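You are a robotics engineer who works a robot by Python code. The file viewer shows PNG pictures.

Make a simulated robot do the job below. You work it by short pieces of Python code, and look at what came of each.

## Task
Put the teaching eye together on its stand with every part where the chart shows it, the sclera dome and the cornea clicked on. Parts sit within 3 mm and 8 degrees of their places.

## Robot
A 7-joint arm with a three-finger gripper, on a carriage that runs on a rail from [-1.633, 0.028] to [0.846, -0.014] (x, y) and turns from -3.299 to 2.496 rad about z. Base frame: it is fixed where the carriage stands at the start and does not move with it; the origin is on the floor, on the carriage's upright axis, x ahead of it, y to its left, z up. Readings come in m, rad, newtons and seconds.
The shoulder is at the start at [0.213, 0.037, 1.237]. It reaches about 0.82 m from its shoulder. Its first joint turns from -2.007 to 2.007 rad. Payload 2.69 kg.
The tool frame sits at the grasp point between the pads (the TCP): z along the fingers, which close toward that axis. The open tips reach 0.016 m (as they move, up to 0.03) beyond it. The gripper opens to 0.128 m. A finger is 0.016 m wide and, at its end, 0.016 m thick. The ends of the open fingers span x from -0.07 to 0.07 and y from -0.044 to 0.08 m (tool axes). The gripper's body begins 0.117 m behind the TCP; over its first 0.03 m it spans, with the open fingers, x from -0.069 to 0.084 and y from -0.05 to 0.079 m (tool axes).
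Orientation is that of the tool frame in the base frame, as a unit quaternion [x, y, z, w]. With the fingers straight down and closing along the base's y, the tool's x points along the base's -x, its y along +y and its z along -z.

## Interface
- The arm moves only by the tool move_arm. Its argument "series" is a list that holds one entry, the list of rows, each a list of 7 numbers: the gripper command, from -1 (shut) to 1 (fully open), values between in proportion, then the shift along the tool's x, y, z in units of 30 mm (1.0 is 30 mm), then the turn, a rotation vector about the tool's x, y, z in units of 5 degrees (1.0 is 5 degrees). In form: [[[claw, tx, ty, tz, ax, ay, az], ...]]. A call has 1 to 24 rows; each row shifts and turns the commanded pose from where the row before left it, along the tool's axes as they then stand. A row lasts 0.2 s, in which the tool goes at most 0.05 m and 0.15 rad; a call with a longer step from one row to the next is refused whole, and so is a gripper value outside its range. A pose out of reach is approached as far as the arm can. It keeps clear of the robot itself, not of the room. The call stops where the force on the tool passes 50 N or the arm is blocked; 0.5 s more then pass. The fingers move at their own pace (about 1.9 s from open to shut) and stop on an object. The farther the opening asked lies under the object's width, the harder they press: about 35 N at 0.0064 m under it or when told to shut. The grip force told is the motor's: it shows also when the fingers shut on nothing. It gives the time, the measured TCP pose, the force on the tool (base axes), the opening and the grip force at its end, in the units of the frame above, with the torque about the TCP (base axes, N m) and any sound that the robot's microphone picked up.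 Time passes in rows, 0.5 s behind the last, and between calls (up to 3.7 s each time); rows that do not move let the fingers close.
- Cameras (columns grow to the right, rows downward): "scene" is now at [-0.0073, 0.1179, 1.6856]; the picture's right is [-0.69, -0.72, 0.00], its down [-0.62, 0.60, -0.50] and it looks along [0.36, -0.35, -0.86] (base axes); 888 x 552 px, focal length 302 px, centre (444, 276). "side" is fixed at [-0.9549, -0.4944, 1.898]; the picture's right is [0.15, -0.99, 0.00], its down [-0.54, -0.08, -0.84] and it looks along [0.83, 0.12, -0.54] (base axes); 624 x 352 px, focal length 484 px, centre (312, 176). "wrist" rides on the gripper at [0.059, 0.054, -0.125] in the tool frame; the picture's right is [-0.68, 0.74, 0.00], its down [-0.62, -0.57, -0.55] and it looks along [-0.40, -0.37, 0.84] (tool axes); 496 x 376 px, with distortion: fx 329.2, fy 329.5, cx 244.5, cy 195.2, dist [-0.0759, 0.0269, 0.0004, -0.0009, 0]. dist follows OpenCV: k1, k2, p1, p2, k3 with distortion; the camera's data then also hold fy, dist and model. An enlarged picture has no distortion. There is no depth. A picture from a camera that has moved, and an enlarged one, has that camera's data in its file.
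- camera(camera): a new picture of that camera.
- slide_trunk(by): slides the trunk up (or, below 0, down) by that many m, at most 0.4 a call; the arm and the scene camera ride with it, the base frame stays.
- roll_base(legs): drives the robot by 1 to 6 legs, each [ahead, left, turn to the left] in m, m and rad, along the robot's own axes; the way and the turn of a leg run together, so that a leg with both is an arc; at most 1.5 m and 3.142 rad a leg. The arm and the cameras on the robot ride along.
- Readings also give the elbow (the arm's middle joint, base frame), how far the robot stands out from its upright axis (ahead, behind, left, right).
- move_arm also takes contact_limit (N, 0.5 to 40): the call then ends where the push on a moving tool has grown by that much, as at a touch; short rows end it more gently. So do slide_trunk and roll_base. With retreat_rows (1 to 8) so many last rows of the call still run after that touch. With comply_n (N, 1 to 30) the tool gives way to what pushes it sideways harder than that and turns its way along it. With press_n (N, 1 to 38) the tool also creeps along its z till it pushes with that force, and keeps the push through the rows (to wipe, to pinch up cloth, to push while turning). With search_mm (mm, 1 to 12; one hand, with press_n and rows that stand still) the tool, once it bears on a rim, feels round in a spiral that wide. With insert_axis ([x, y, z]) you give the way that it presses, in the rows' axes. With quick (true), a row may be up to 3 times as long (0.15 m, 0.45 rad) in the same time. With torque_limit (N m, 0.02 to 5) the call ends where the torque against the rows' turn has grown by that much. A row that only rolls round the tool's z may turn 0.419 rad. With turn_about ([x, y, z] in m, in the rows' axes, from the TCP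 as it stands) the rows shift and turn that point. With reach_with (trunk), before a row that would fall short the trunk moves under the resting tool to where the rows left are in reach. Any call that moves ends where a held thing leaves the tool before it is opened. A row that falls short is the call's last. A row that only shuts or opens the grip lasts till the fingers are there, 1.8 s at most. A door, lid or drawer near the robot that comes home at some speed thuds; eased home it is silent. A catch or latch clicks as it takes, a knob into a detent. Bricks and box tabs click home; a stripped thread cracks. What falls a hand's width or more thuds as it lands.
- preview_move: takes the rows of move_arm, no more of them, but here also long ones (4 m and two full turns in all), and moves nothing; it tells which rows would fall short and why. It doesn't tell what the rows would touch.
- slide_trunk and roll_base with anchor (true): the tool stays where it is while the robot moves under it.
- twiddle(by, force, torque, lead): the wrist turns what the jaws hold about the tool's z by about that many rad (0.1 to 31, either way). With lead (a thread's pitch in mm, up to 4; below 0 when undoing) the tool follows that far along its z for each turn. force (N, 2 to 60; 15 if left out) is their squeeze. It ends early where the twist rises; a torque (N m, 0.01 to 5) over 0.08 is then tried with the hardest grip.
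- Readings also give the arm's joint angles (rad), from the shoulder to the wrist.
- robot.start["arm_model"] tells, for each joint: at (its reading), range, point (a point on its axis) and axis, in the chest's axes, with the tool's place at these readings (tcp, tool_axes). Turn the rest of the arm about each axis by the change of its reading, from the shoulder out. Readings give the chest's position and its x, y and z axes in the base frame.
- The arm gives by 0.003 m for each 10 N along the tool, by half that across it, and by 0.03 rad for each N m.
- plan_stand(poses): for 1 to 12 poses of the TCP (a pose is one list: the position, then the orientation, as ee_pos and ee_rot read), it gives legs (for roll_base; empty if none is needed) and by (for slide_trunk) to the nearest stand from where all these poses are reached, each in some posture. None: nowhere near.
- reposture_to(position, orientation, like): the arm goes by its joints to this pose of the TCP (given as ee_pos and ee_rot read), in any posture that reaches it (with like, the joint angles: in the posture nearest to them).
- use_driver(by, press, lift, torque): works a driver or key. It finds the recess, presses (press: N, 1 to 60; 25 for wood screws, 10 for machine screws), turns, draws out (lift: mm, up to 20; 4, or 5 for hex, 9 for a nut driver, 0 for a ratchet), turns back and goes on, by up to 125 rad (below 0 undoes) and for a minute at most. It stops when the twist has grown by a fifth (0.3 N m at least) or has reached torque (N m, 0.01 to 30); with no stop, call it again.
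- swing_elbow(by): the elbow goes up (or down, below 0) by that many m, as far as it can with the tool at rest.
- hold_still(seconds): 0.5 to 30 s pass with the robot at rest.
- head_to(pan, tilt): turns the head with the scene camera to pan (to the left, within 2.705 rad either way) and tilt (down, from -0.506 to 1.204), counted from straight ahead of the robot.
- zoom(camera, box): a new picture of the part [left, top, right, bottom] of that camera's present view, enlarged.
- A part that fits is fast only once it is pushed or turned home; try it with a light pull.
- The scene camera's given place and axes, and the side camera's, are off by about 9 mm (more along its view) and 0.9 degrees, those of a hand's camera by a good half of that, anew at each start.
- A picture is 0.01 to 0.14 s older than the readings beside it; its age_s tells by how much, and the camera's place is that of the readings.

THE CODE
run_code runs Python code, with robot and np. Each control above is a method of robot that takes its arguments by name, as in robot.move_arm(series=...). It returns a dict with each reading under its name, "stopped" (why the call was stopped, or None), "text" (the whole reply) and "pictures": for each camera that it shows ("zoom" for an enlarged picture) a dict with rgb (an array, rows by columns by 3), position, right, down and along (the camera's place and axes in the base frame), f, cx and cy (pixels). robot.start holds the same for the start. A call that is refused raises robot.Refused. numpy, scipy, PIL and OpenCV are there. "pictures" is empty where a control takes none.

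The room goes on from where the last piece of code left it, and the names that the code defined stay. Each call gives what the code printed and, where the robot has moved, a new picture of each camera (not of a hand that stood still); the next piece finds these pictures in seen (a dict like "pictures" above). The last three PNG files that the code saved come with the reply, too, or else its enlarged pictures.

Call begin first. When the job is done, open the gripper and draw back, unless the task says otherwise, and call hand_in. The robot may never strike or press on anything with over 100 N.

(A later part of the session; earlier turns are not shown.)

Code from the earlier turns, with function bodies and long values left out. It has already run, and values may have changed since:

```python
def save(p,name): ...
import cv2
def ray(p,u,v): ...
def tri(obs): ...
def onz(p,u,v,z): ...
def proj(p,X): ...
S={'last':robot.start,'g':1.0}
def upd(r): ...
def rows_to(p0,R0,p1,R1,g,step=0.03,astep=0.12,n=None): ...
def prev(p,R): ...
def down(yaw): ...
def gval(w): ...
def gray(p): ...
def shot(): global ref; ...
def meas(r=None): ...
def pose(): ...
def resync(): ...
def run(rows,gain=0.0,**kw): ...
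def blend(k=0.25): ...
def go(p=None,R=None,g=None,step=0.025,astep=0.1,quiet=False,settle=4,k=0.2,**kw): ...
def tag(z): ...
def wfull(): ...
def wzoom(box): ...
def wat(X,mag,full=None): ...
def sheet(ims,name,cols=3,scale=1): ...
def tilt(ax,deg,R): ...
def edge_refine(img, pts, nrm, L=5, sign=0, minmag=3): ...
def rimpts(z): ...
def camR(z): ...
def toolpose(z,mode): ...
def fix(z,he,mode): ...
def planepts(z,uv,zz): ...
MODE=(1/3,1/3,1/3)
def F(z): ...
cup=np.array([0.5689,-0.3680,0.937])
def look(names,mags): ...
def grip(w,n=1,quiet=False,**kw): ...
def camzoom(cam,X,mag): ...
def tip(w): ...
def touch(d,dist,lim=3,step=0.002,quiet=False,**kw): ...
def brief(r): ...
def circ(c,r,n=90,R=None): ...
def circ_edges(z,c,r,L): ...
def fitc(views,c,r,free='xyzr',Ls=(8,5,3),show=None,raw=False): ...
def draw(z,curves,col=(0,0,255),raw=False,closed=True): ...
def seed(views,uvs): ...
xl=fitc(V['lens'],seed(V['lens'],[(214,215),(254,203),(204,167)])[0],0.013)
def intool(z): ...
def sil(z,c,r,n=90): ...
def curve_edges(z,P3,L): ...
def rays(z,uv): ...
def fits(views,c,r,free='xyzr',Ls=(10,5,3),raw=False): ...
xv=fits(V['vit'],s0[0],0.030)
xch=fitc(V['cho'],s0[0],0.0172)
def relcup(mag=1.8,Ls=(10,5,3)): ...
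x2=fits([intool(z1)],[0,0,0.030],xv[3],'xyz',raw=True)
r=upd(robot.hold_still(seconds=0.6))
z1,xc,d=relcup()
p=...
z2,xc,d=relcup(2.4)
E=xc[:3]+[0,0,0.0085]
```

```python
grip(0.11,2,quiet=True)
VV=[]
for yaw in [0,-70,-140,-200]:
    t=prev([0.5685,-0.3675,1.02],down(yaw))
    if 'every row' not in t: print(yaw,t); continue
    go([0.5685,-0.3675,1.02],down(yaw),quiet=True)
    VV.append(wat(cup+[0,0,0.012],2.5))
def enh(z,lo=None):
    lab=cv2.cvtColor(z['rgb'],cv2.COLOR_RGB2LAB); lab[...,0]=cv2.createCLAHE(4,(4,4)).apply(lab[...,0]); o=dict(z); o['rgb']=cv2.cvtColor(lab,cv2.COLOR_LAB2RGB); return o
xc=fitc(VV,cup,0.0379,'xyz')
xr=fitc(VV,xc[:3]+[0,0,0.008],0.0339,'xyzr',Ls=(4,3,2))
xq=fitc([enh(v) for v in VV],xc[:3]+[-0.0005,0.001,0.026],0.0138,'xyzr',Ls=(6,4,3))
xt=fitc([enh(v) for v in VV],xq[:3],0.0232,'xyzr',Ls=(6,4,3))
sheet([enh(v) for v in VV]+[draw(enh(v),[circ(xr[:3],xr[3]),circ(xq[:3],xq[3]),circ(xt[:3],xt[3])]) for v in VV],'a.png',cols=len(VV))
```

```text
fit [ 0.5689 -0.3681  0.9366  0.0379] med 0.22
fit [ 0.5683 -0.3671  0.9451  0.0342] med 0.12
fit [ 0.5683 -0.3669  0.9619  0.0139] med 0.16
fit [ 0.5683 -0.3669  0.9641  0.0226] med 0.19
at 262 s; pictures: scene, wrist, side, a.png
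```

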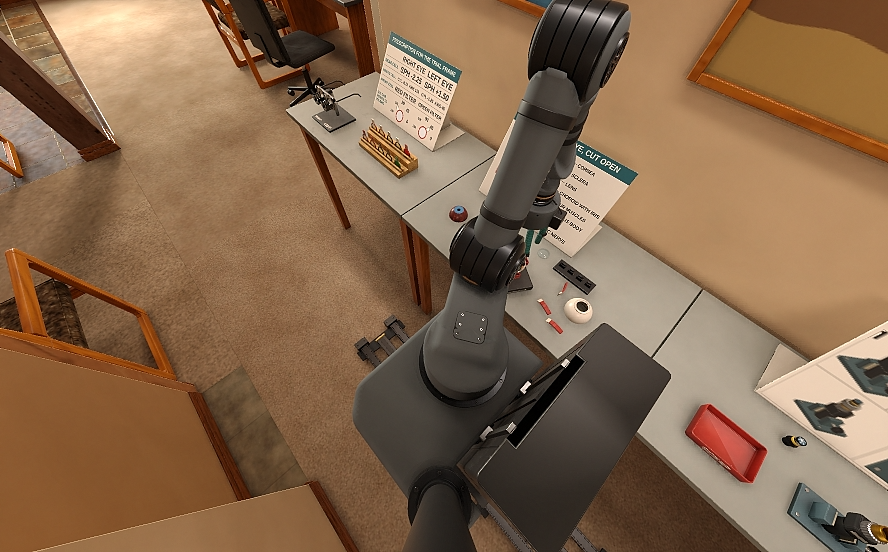

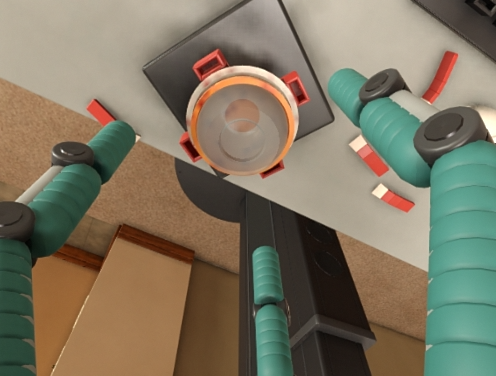

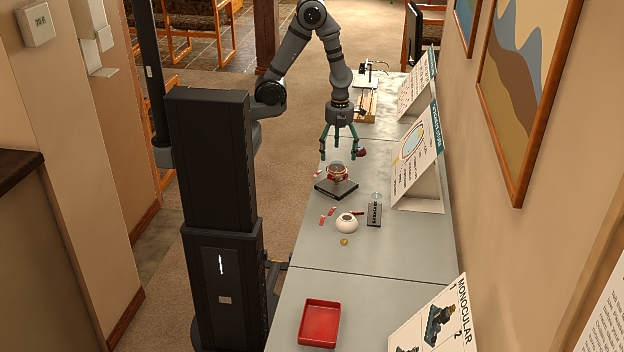

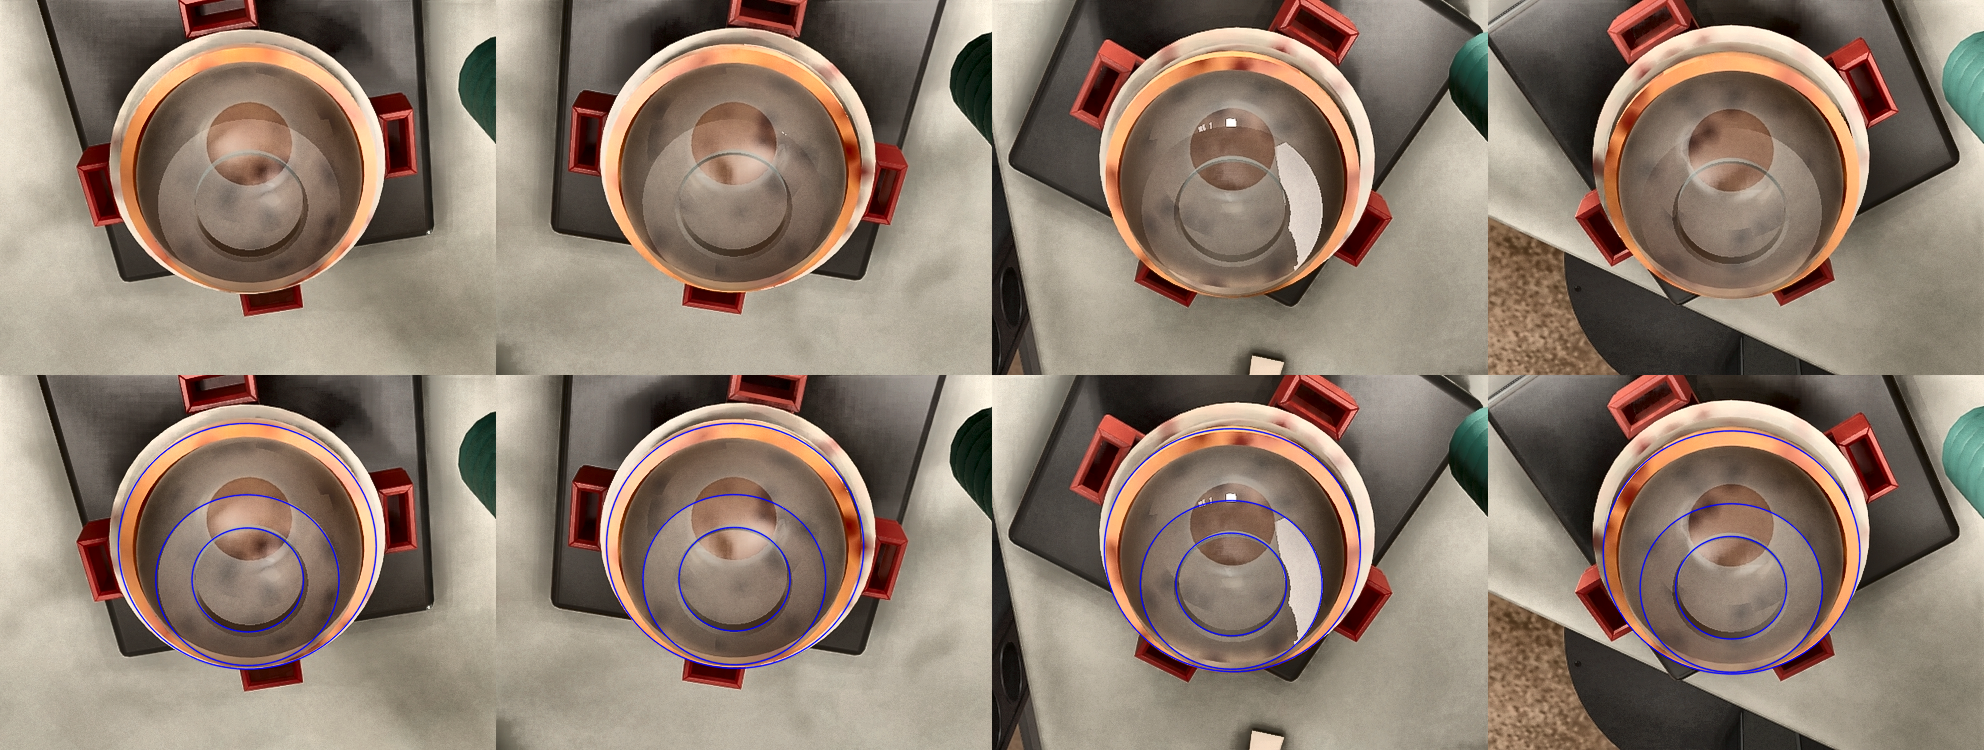

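```python
rec=np.array([0.5683,-0.3669,0.964])
go([0.5685,-0.3675,1.03],down(-40),quiet=True)
grip(0.044,2,quiet=True)
t=prev([*xl[:2],1.03],down(-40)); print(t)
if 'every row' in t:
    go([*xl[:2],1.03],down(-40))
    print(S['last']['joint angles'])
    print(prev([*xl[:2],0.882],down(-40)))
```

```text
every row is in reach
err mm [ 0.3 -0.   4.7] deg [-0.04 -0.11 -0.13] pos [ 0.2599 -0.4257  1.0347] F [0.4, 0.7, -1.3] T [0.0, 0.01, 0.03] open 0.0443 gf 0.0 | mean force: [-0.17, -0.1, -0.05]
[1.787, 0.281, 0.459, 2.171, -0.148, 0.593, -1.517]
every row is in reach
at 275 s; pictures: scene, wrist, side
```

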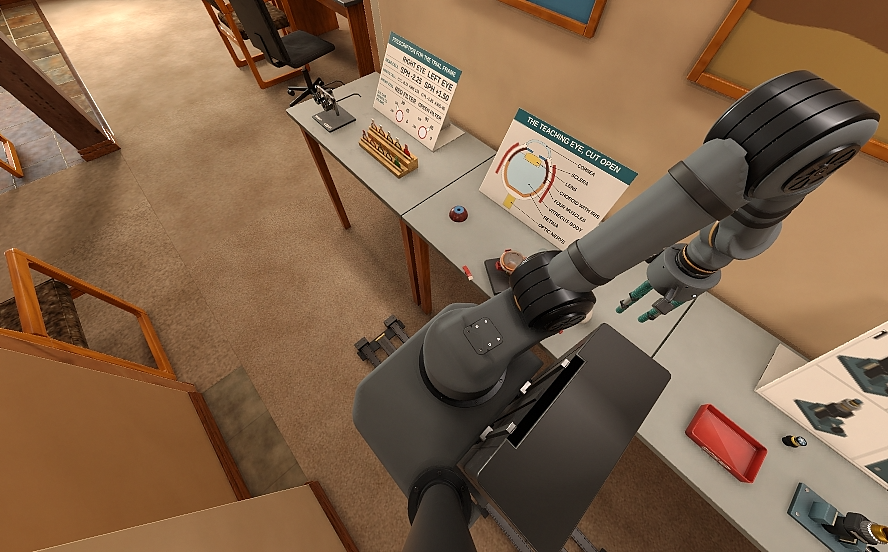

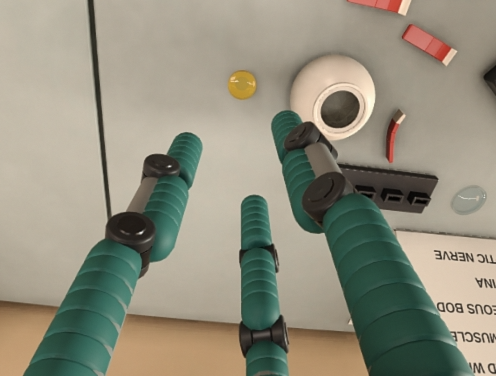

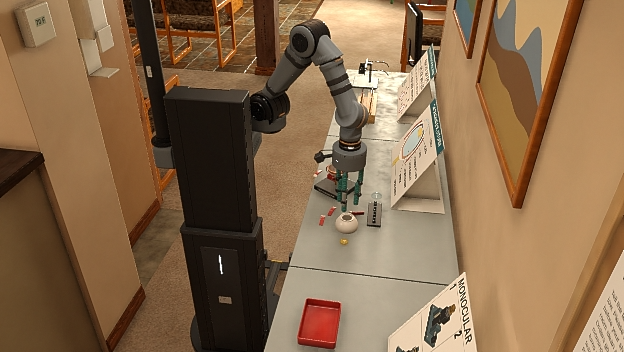

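```python
Y=-40
go([*xl[:2],0.93],down(Y),step=0.015)
z1=wat(xl[:3],4); x1=fitc([z1],xl[:3],0.013,'xy')
go([*x1[:2],0.889],down(Y),step=0.008)
z2=wat(xl[:3],3); x2=fitc([z2],x1[:3],0.013,'xy'); tp=toolpose(z2,MODE)[0]; print((x2[:2]-tp[:2])*1000)
p,R=pose(); go([*(p[:2]+x2[:2]-tp[:2]),0.886],down(Y),step=0.005)
r=touch([0,0,-1],0.012,3,0.001)
p,R=pose(); go(p+[0,0,0.0025],down(Y),step=0.002,k=0)
z3=wat(xl[:3],3)
sheet([draw(z1,[circ(x1[:3],0.013)]),draw(z2,[circ(x2[:3],0.013)]),z3],'a.png',cols=3,scale=1.3)
```

```text
err mm [ 1.2 -1.3  3.1] deg [-0.04 -0.11 -0.13] pos [ 0.2608 -0.427   0.9331] F [0.1, -0.1, 0.3] T [0.0, 0.0, -0.01] open 0.0443 gf 0.0 | mean force: [-0.25, -0.1, -0.21]
fit [ 0.2606 -0.426   0.8567  0.013 ] med 0.08
err mm [-0.2  0.9  1.2] deg [-0.04 -0.11 -0.13] pos [ 0.2604 -0.4251  0.8902] F [0.8, 0.1, -0.3] T [-0.03, 0.04, 0.01] open 0.0443 gf 0.0 | mean force: [0.26, -0.1, 0.1]
fit [ 0.2604 -0.4252  0.8567  0.013 ] med 0.08
[-0.074   0.1841]
err mm [ 1.  -0.6  1.5] deg [-0.04 -0.11 -0.13] pos [ 0.2615 -0.4262  0.8875] F [0.0, 0.2, -1.4] T [0.01, -0.01, 0.02] open 0.0443 gf 0.1 | mean force: [-0.1, -0.31, 0.07]
pos [ 0.2602 -0.4262  0.8793] F [0.8, 0.3, -0.3] T [-0.02, -0.01, -0.01] open 0.0443 gf 0.1 | stopped in row 9: the force on the tool changed by as much as was asked; the commanded pose now lies on the row's line, as far along as the tool got
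err mm [1.4 0.3 0.4] deg [-0.04 -0.11 -0.13] pos [ 0.2621 -0.4254  0.8822] F [-0.6, 0.6, -0.4] T [0.0, 0.01, -0.01] open 0.0443 gf 0.0 | mean force: [0.04, -0.01, 0.07]
at 284 s; pictures: scene, wrist, side, a.png
```

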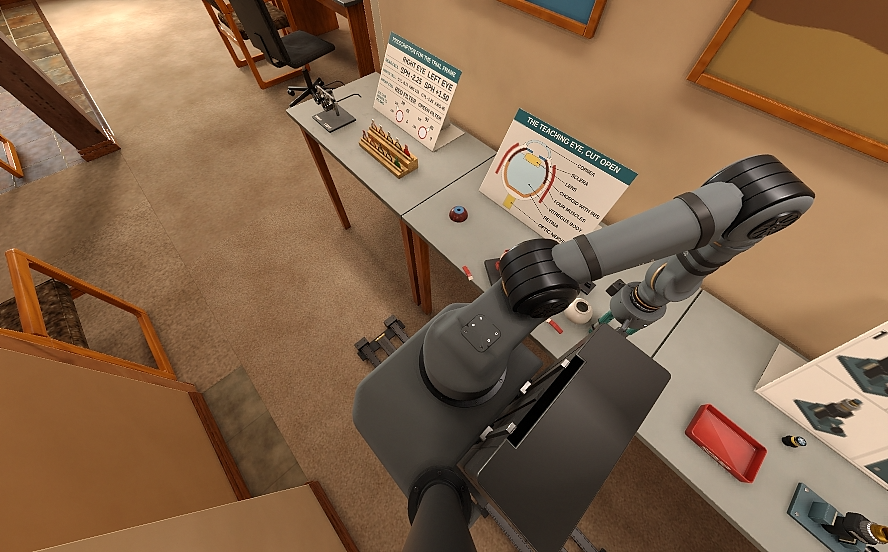

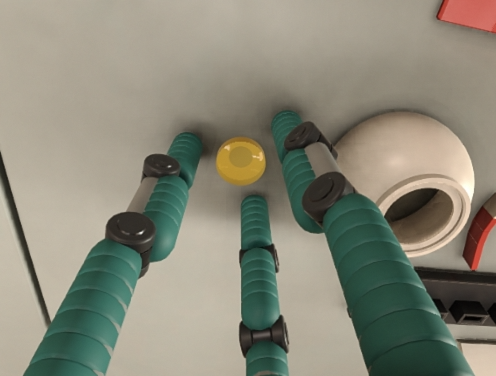

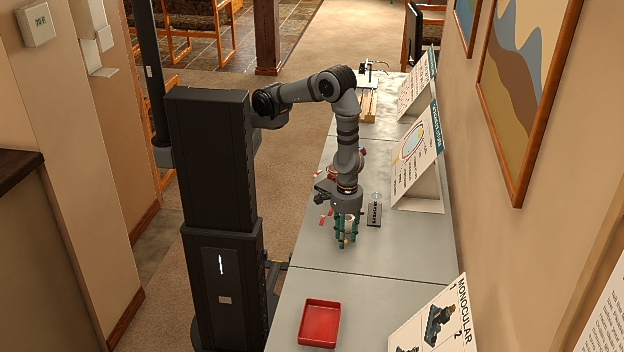

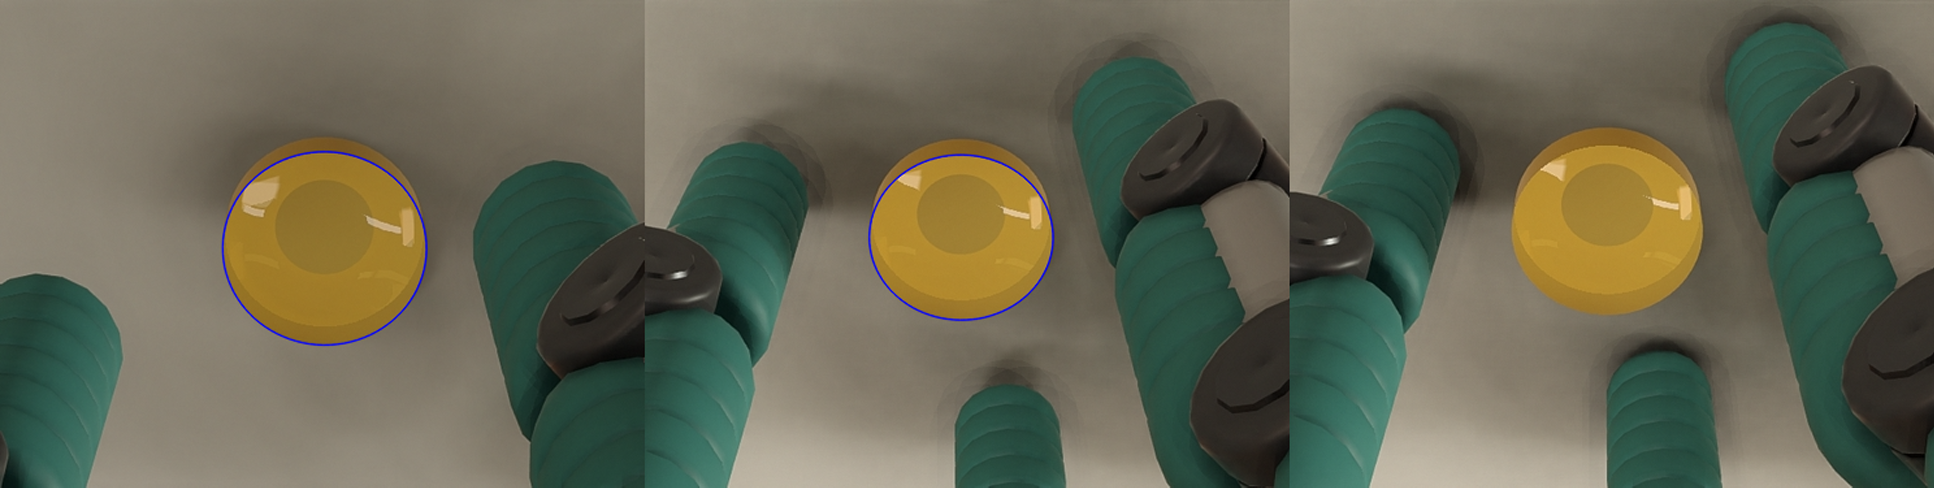

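```python
grip(0.031,2)
grip(0.0225,3)
z1=wat(xl[:3],3)
p,R=pose(); go(p+[0,0,0.02],down(Y),step=0.005)
z2=wat(xl[:3]+[0,0,0.02],3); x2=fitc([intool(z2)],[0,0,0.0245],0.013,'xyz',raw=True)
sheet([z1,draw(intool(z2),[circ(x2[:3],0.013)],raw=True)],'a.png',cols=2,scale=1.5)
```

```text
pos [ 0.2621 -0.4254  0.8822] F [0.1, 0.0, -0.2] T [0.02, -0.01, -0.01] open 0.0312 gf 0.0 | mean force: [0.09, 0.0, -0.06]
pos [ 0.2621 -0.4254  0.8822] F [0.5, 0.9, -0.9] T [-0.02, 0.0, 0.0] open 0.0257 gf 13.9 | mean force: [-0.18, 0.17, 0.13]
err mm [-0.1 -1.  -0.6] deg [-0.04 -0.11 -0.13] pos [ 0.2606 -0.4267  0.9012] F [-0.5, 0.2, 0.4] T [0.01, 0.0, 0.01] open 0.0257 gf 12.9 | mean force: [0.05, -0.41, -0.01]
fit [-0.0004  0.      0.025   0.013 ] med 0.05
at 289 s; pictures: scene, wrist, side, a.png
```

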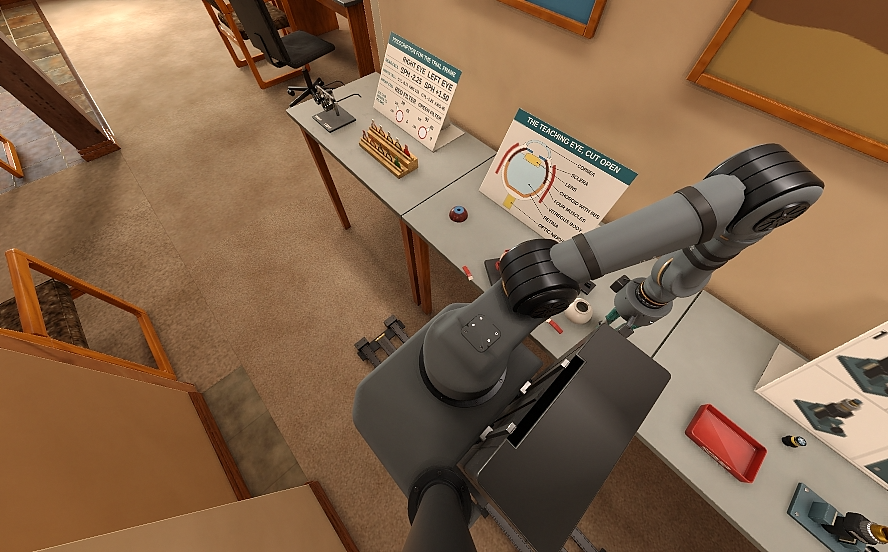

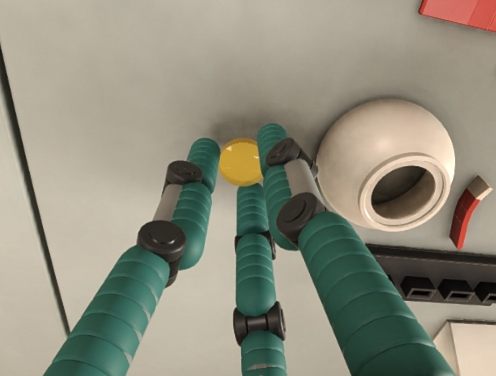

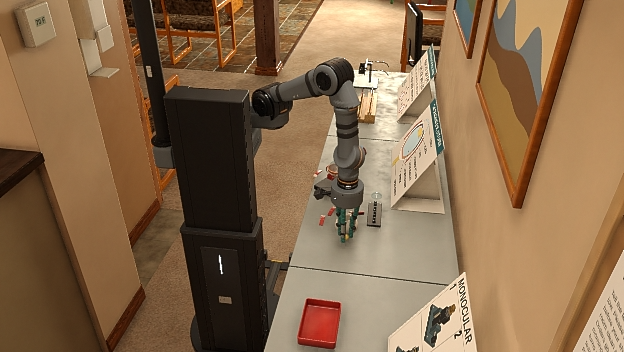

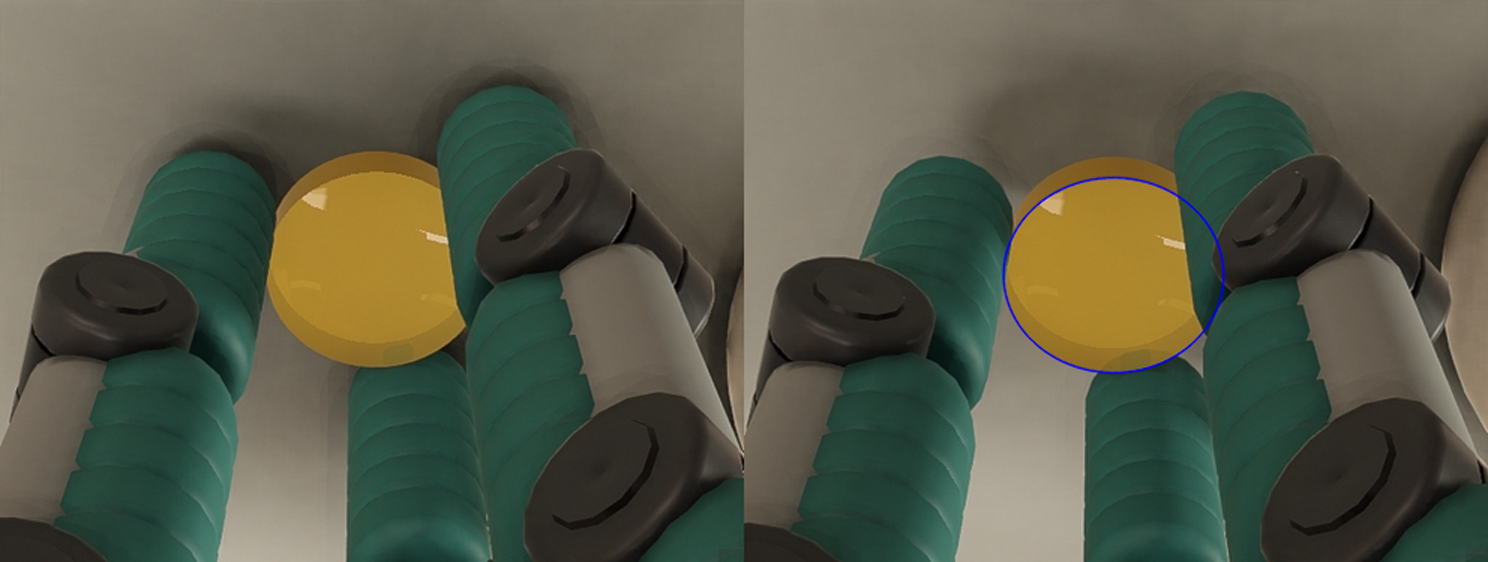

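```python
p,R=pose()
go([p[0],p[1],1.03],down(Y),step=0.015,quiet=True)
go([rec[0],rec[1],1.03],down(Y),step=0.02)
go([rec[0],rec[1],1.003],down(Y),step=0.008)
z1,xc,d=relcup(2.0)
off=np.array([-0.0006,0.0011])
print('recess-tool',(d+off)*1000)
z2=wat(rec,3.5)
sheet([draw(z1,[circ(xc[:3],0.0379),circ(np.r_[xc[:2]+off,0.9451],0.0342)]),draw(enh(z2),[circ(np.r_[xc[:2]+off,0.964],0.0139)])],'a.png',cols=2,scale=1.8)
```

```text
err mm [-0.3  0.7  4.2] deg [-0.04 -0.11 -0.13] pos [ 0.568  -0.3662  1.0342] F [-0.1, -0.5, 0.2] T [-0.01, -0.03, 0.0] open 0.0253 gf 13.5 | mean force: [0.36, -0.06, -0.25]
err mm [1.  1.4 0. ] deg [-0.04 -0.11 -0.13] pos [ 0.5693 -0.3655  1.003 ] F [-0.2, 0.1, 0.9] T [0.0, 0.0, 0.01] open 0.0253 gf 13.0 | mean force: [0.09, 0.35, -0.18]
fit [ 0.5695 -0.3669  0.937   0.0379] med 0.07
tool [ 0.5686 -0.3663  1.0031] cup-tool mm [ 0.8 -0.6]
recess-tool [0.2449 0.5398]
at 297 s; pictures: scene, wrist, side, a.png
```

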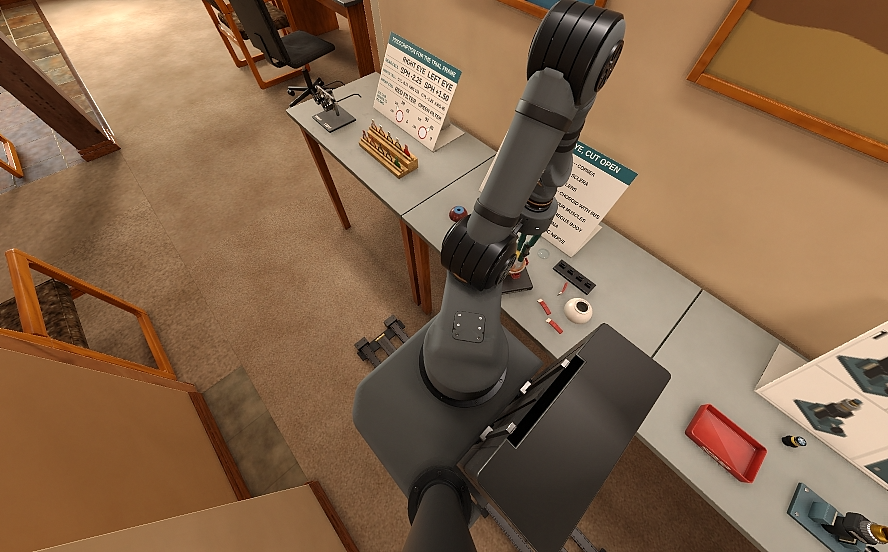

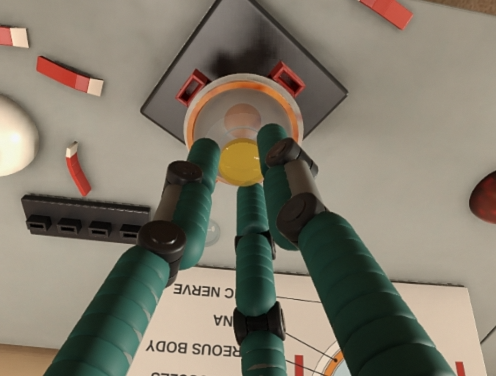

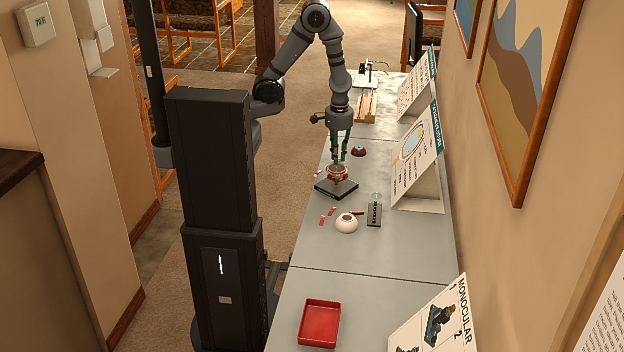

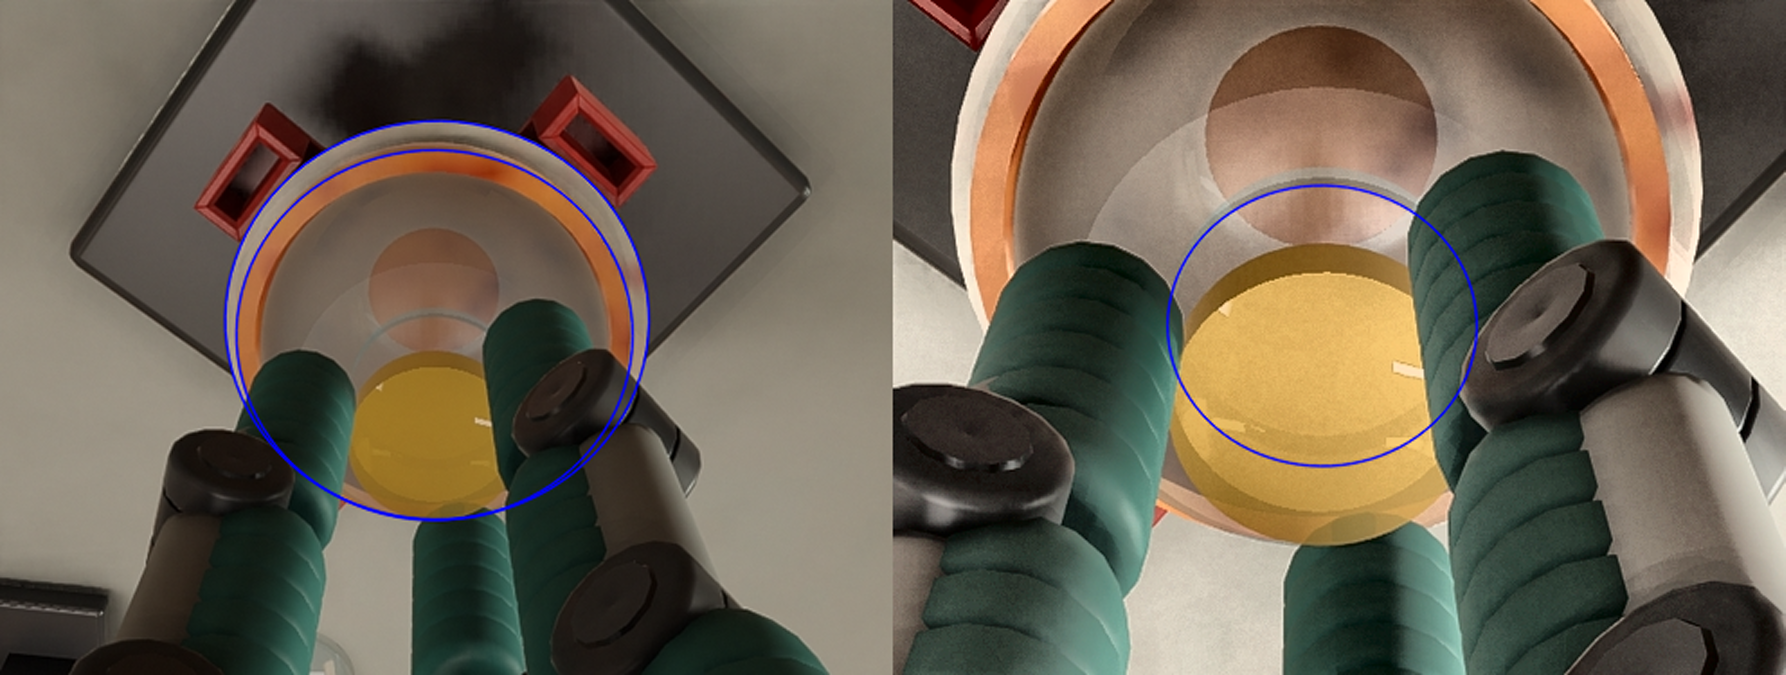

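```python
p,R=pose()
go([p[0]+0.0002,p[1]+0.0005,0.9985],down(Y),step=0.002,k=0)
z1,xc,d=relcup(2.0); print('recess-tool',(d+off)*1000)
r=touch([0,0,-1],0.009,2.5,0.0008)
z1,xc,d=relcup(2.0); print('recess-tool',(d+off)*1000)
z2=wat(rec,3.5)
sheet([z1,enh(z2)],'a.png',cols=2,scale=1.8)
```

```text
err mm [-0.4 -1.1  0. ] deg [-0.04 -0.11 -0.13] pos [ 0.5683 -0.3672  0.9985] F [0.7, -0.2, -0.4] T [0.02, -0.04, 0.01] open 0.0253 gf 12.8 | mean force: [0.01, -0.09, -0.32]
fit [ 0.5695 -0.3675  0.937   0.0379] med 0.08
tool [ 0.5686 -0.3671  0.9989] cup-tool mm [ 0.8 -0.4]
recess-tool [0.2318 0.6824]
pos [ 0.5688 -0.3668  0.9933] F [0.8, 0.5, 0.1] T [-0.01, 0.0, 0.0] open 0.0253 gf 13.1 | stopped in row 9: the force on the tool changed by as much as was asked; the commanded pose now lies on the row's line, as far along as the tool got
fit [ 0.5695 -0.3675  0.937   0.0379] med 0.06
tool [ 0.569  -0.3666  0.9933] cup-tool mm [ 0.5 -0.9]
recess-tool [-0.1473  0.2293]
at 301 s; pictures: scene, wrist, side, a.png
```

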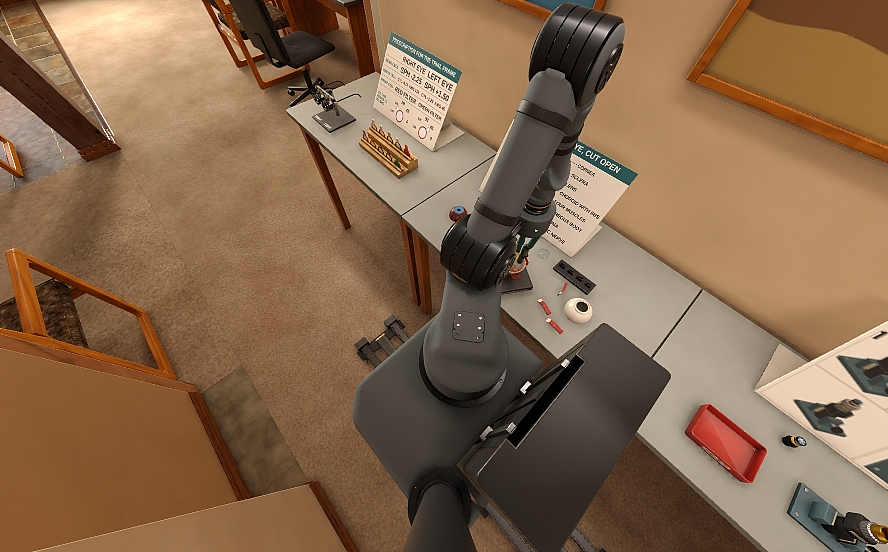

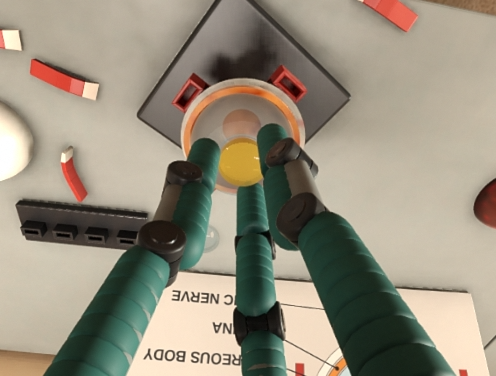

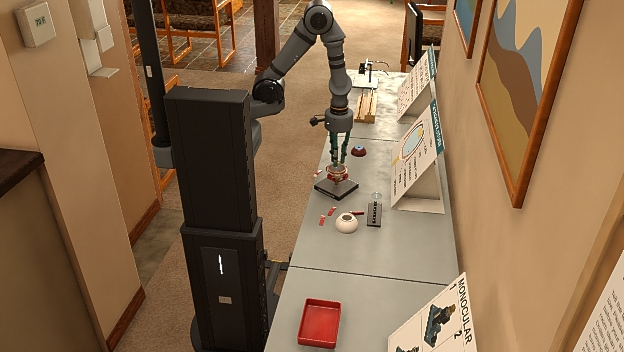

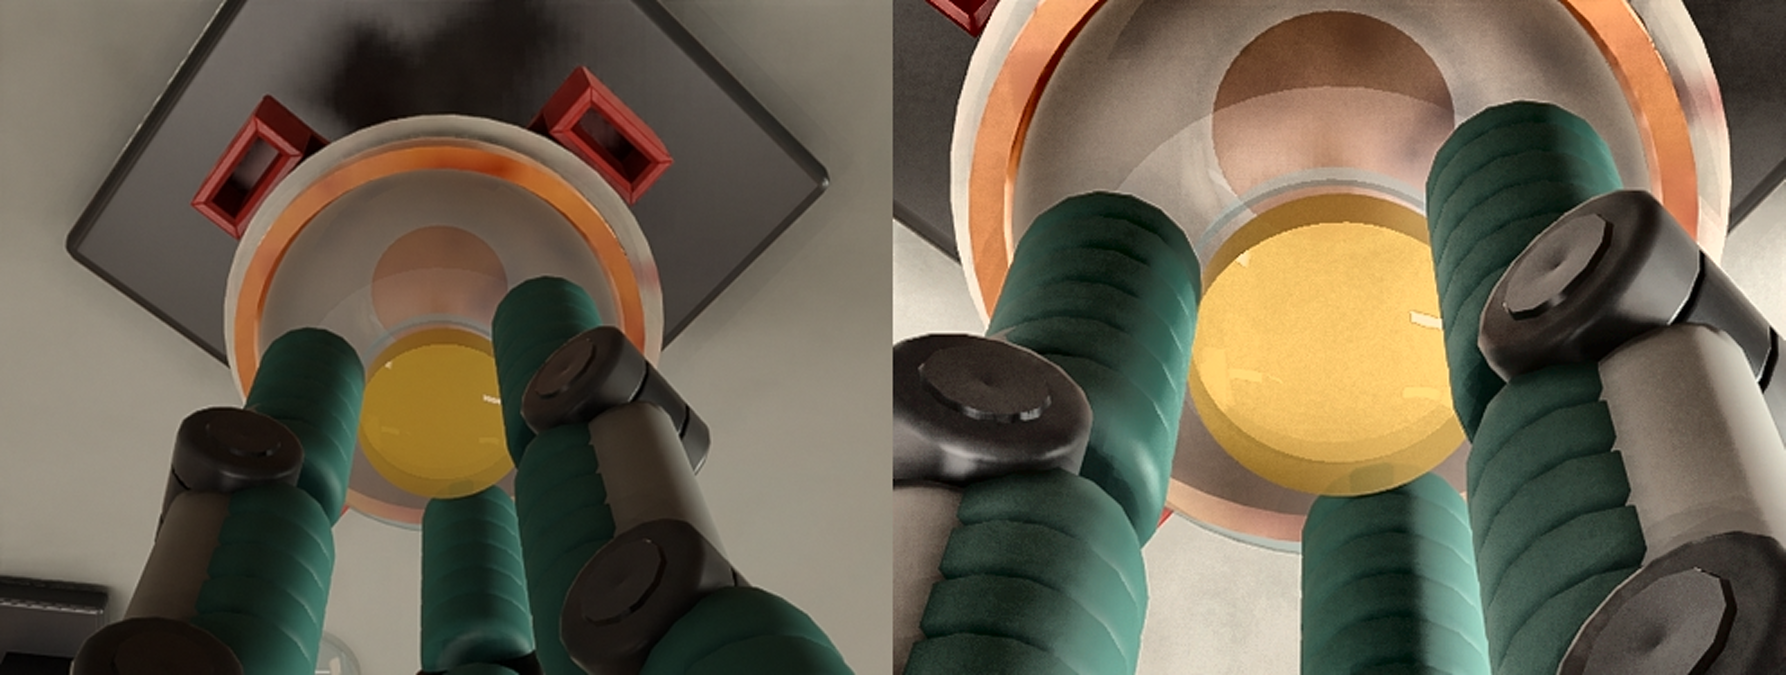

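```python
grip(0.031,2)
p,R=pose(); go(p+[0,0,0.012],down(Y),step=0.003,quiet=True)
grip(0.08,2,quiet=True)
go([rec[0],rec[1],1.025],down(Y),quiet=True)
VV=[wat(rec,3.0)]
go([rec[0],rec[1],1.025],down(Y-120),quiet=True)
VV.append(wat(rec,3.0))
x=fitc(VV,rec+[0,0,0.0032],0.013,'xyz')
sheet([draw(enh(v),[circ(x[:3],0.013)]) for v in VV],'a.png',cols=2,scale=1.8)
```

```text
pos [ 0.5691 -0.3672  0.994 ] F [-0.9, -0.4, 0.8] T [0.0, 0.01, 0.02] open 0.0306 gf 0.1 | mean force: [0.03, -0.18, 0.56]
fit [ 0.5685 -0.3661  0.9677  0.013 ] med 0.14
at 312 s; pictures: scene, wrist, side, a.png
```

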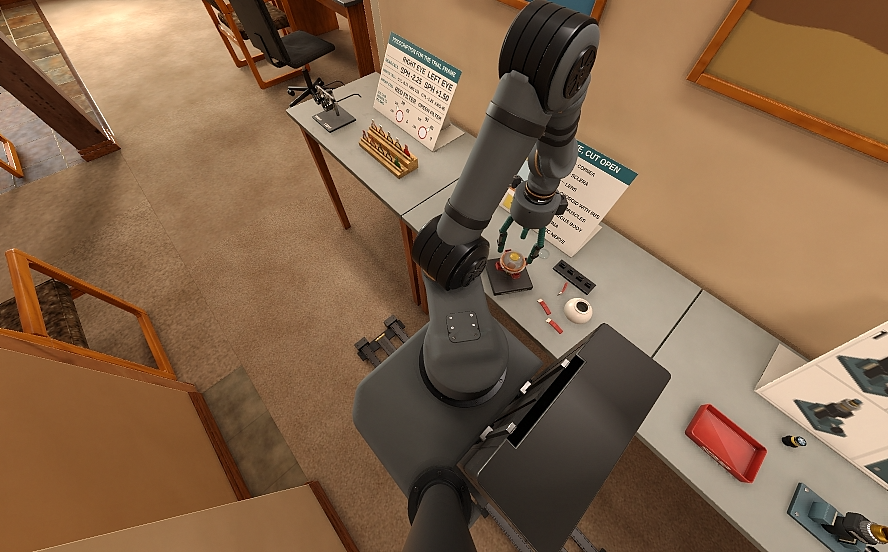

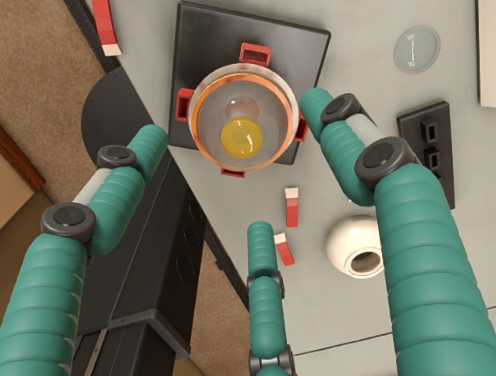

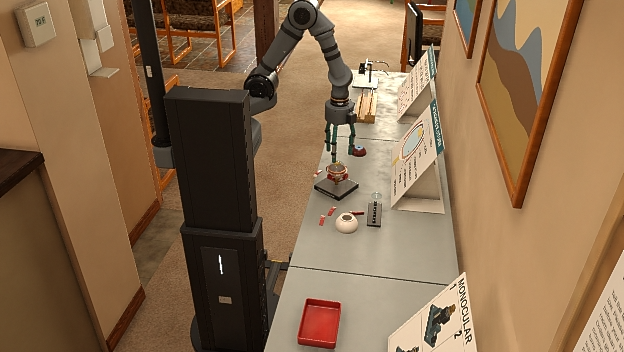

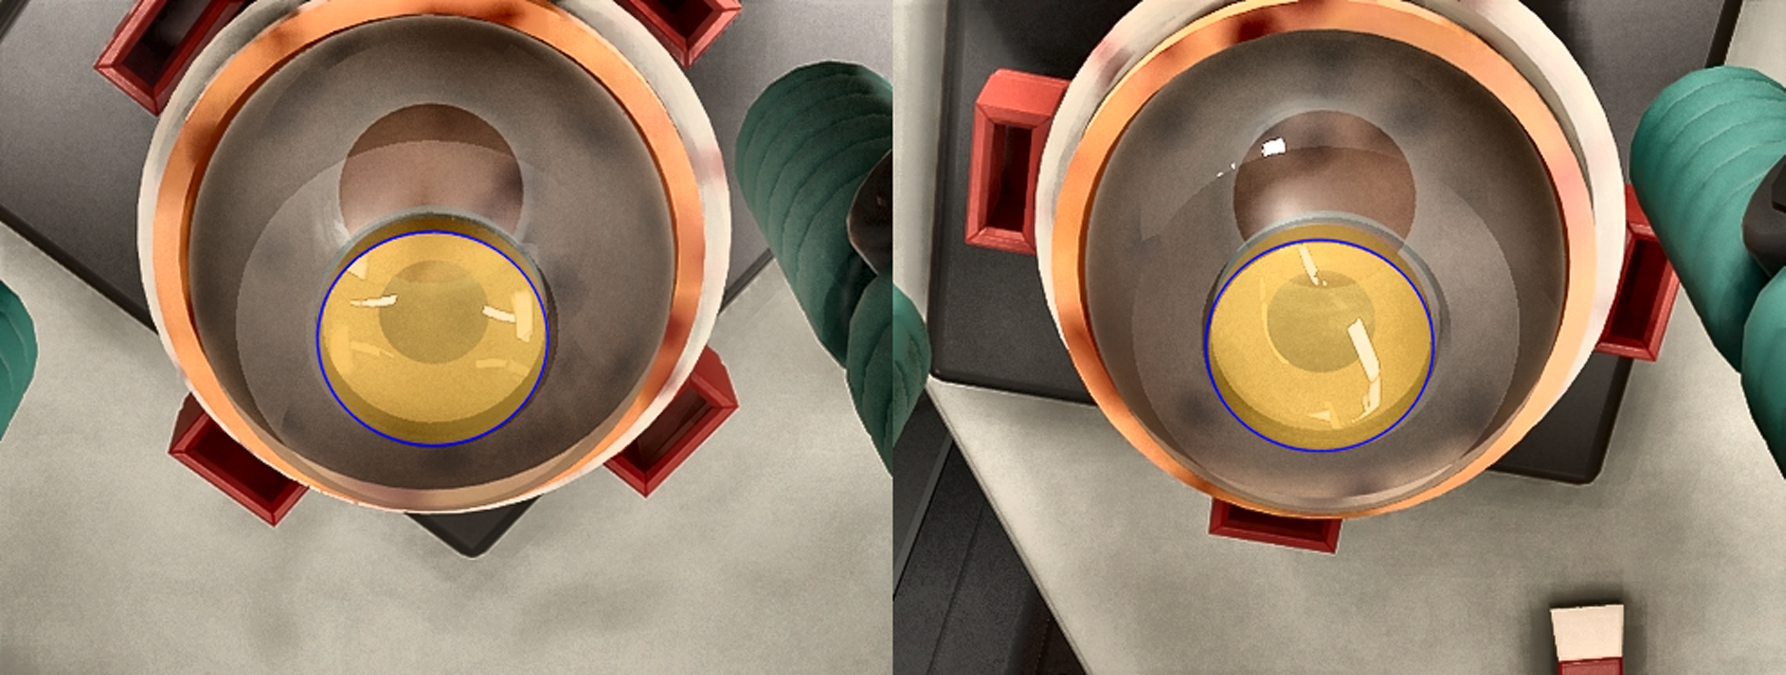

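```python
Y=-40
go([rec[0],rec[1],1.035],down(Y),quiet=True)
grip(0.088,2,quiet=True)
print(prev([*xch[:2],1.0],down(Y)))
go([*xch[:2],1.03],down(Y),quiet=True)
go([*xch[:2],0.93],down(Y),step=0.015)
z1=wat(xch[:3],2.2); x1=fitc([z1],xch[:3],xch[3],'xy')
go([*x1[:2],0.888],down(Y),step=0.008)
z2=wat(xch[:3],2); x2=fitc([z2],x1[:3],xch[3],'xy'); tp=toolpose(z2,MODE)[0]; print((x2[:2]-tp[:2])*1000)
p,R=pose(); go([*(p[:2]+x2[:2]-tp[:2]),0.883],down(Y),step=0.005)
r=touch([0,0,-1],0.012,3,0.001)
p,R=pose(); go(p+[0,0,0.003],down(Y),step=0.002,k=0)
z3=wat(xch[:3],2)
sheet([draw(z1,[circ(x1[:3],xch[3])]),draw(z2,[circ(x2[:3],xch[3])]),z3],'a.png',cols=3,scale=1.3)
```

```text
every row is in reach
err mm [-0.4  0.   1.5] deg [-0.07  0.15  0.23] pos [ 0.8573 -0.4352  0.9315] F [-0.2, 0.5, -1.1] T [0.0, -0.01, 0.0] open 0.0873 gf 0.1 | mean force: [-0.07, -0.16, -0.26]
fit [ 0.8576 -0.4343  0.8763  0.0175] med 0.01
err mm [ 0.1  1.5 -0.2] deg [-0.07  0.15  0.23] pos [ 0.8577 -0.4328  0.8878] F [0.3, 0.6, 0.0] T [-0.03, 0.01, 0.01] open 0.0873 gf 0.0 | mean force: [0.03, 0.41, 0.02]
fit [ 0.8575 -0.4347  0.8763  0.0175] med 0.0
[ 0.0497 -1.45  ]
err mm [-0.4  0.2 -0.2] deg [ 0.    0.   -0.13] pos [ 0.8573 -0.4352  0.8828] F [0.2, -0.3, -0.4] T [-0.02, 0.01, -0.02] open 0.0873 gf 0.1 | mean force: [-0.11, -0.19, 0.18]
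pos [ 0.859  -0.4358  0.877 ] F [-0.7, -0.8, 0.7] T [0.06, -0.03, -0.01] open 0.0873 gf 0.3 | stopped in row 10: the force on the tool changed by as much as was asked; the commanded pose now lies on the row's line, as far along as the tool got
err mm [ 1.8 -1.  -1.5] deg [ 0.    0.   -0.13] pos [ 0.8594 -0.4364  0.8785] F [-0.1, -0.9, 0.0] T [0.0, 0.02, -0.01] open 0.0873 gf 0.0 | mean force: [0.11, 0.22, -0.16]
at 331 s; pictures: scene, wrist, side, a.png
```

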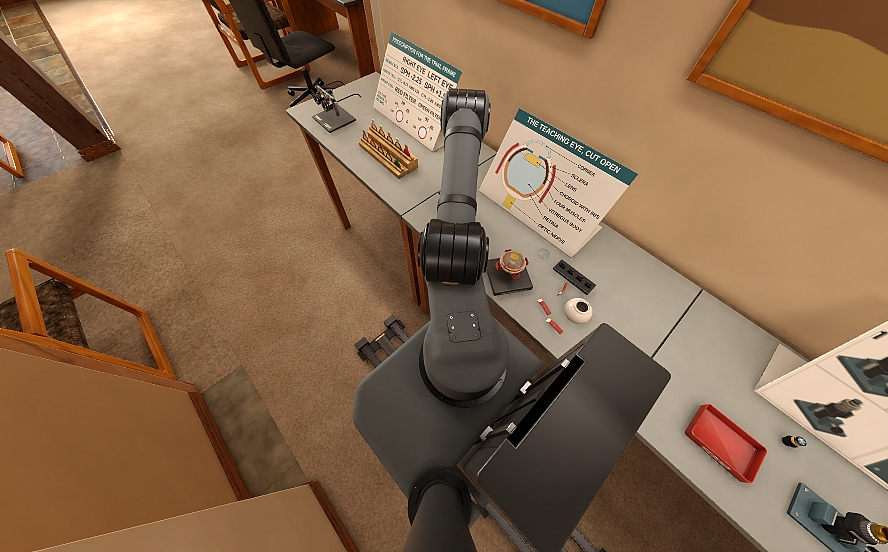

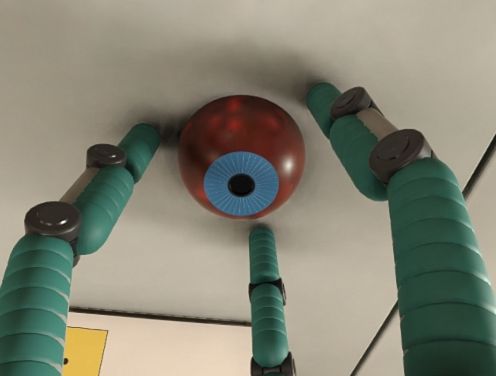

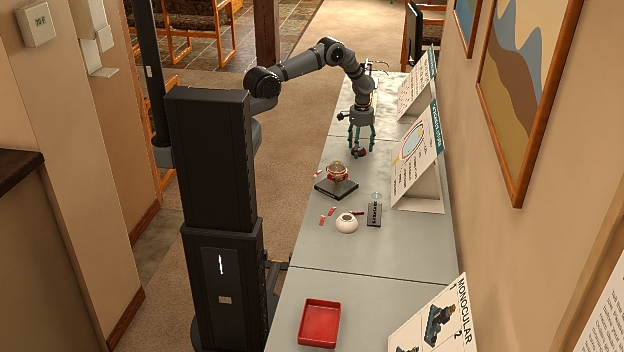

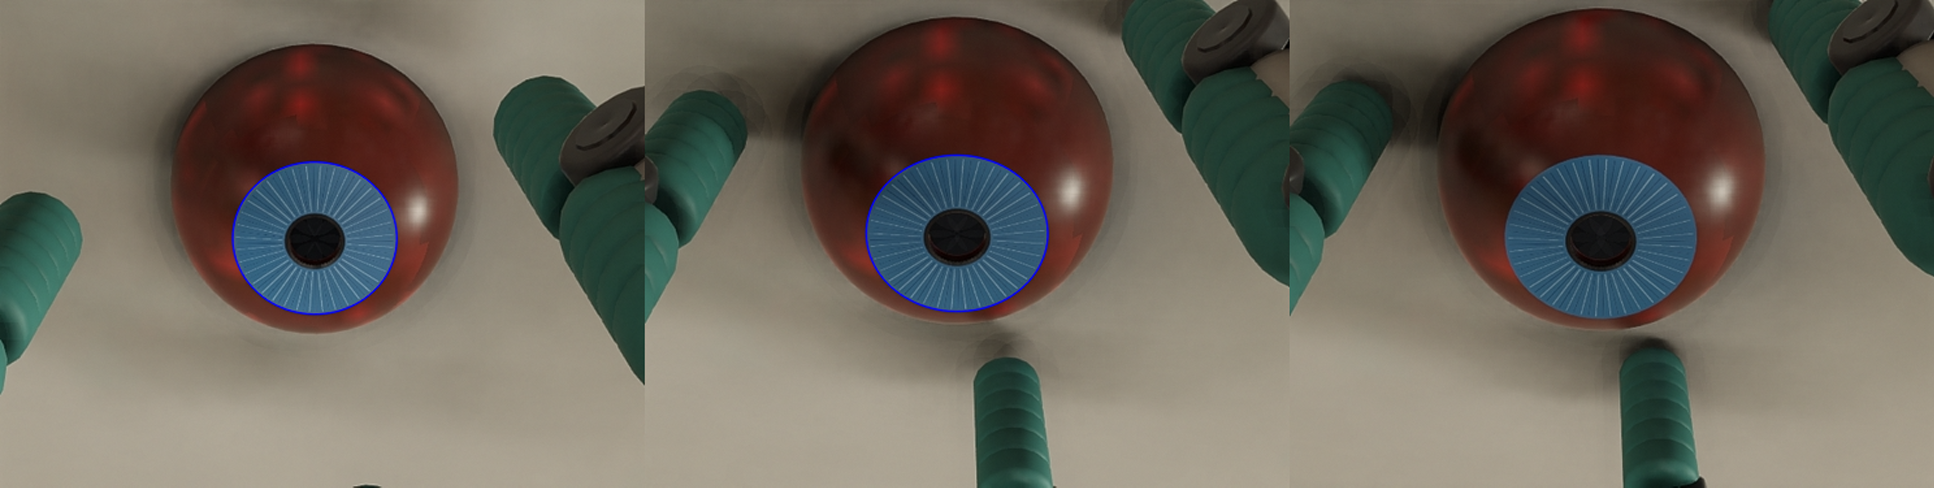

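```python
p,R=pose(); go(p+[-0.0005,0.0003,0.001],down(Y),step=0.002,k=0)
grip(0.073,2)
grip(0.0645,3)
p,R=pose(); go(p+[0,0,0.02],down(Y),step=0.005)
z2=wat(xch[:3]+[0,0,0.01],1.8); x2=fitc([intool(z2)],[0,0,0.004],xch[3],'xyz',raw=True)
sheet([draw(intool(z2),[circ(x2[:3],xch[3]),circ(x2[:3]+[0,0,0.028],0.034)],raw=True)],'a.png',cols=1,scale=1.5)
```

```text
err mm [-0.7 -0.2 -0.7] deg [ 0.    0.   -0.13] pos [ 0.8564 -0.4353  0.8803] F [0.5, 0.3, 0.1] T [0.02, -0.03, 0.01] open 0.0873 gf 0.1 | mean force: [0.1, -0.2, 0.12]
pos [ 0.8564 -0.4353  0.8803] F [-0.1, 0.6, 0.2] T [0.02, -0.01, 0.02] open 0.0725 gf 0.1 | mean force: [-0.06, 0.05, -0.16]
pos [ 0.8564 -0.4352  0.8803] F [0.0, -0.3, -0.5] T [0.0, 0.01, 0.01] open 0.0672 gf 9.5 | mean force: [-0.06, -0.09, -0.29]
err mm [ 0.1  0.6 -0.3] deg [ 0.    0.   -0.13] pos [ 0.8572 -0.4345  0.9007] F [-0.1, -0.5, -0.7] T [-0.01, -0.01, 0.0] open 0.0672 gf 9.6 | mean force: [0.32, -0.22, -0.33]
fit [0.0001 0.0001 0.0042 0.0175] med 0.0
at 337 s; pictures: scene, wrist, side, a.png
```

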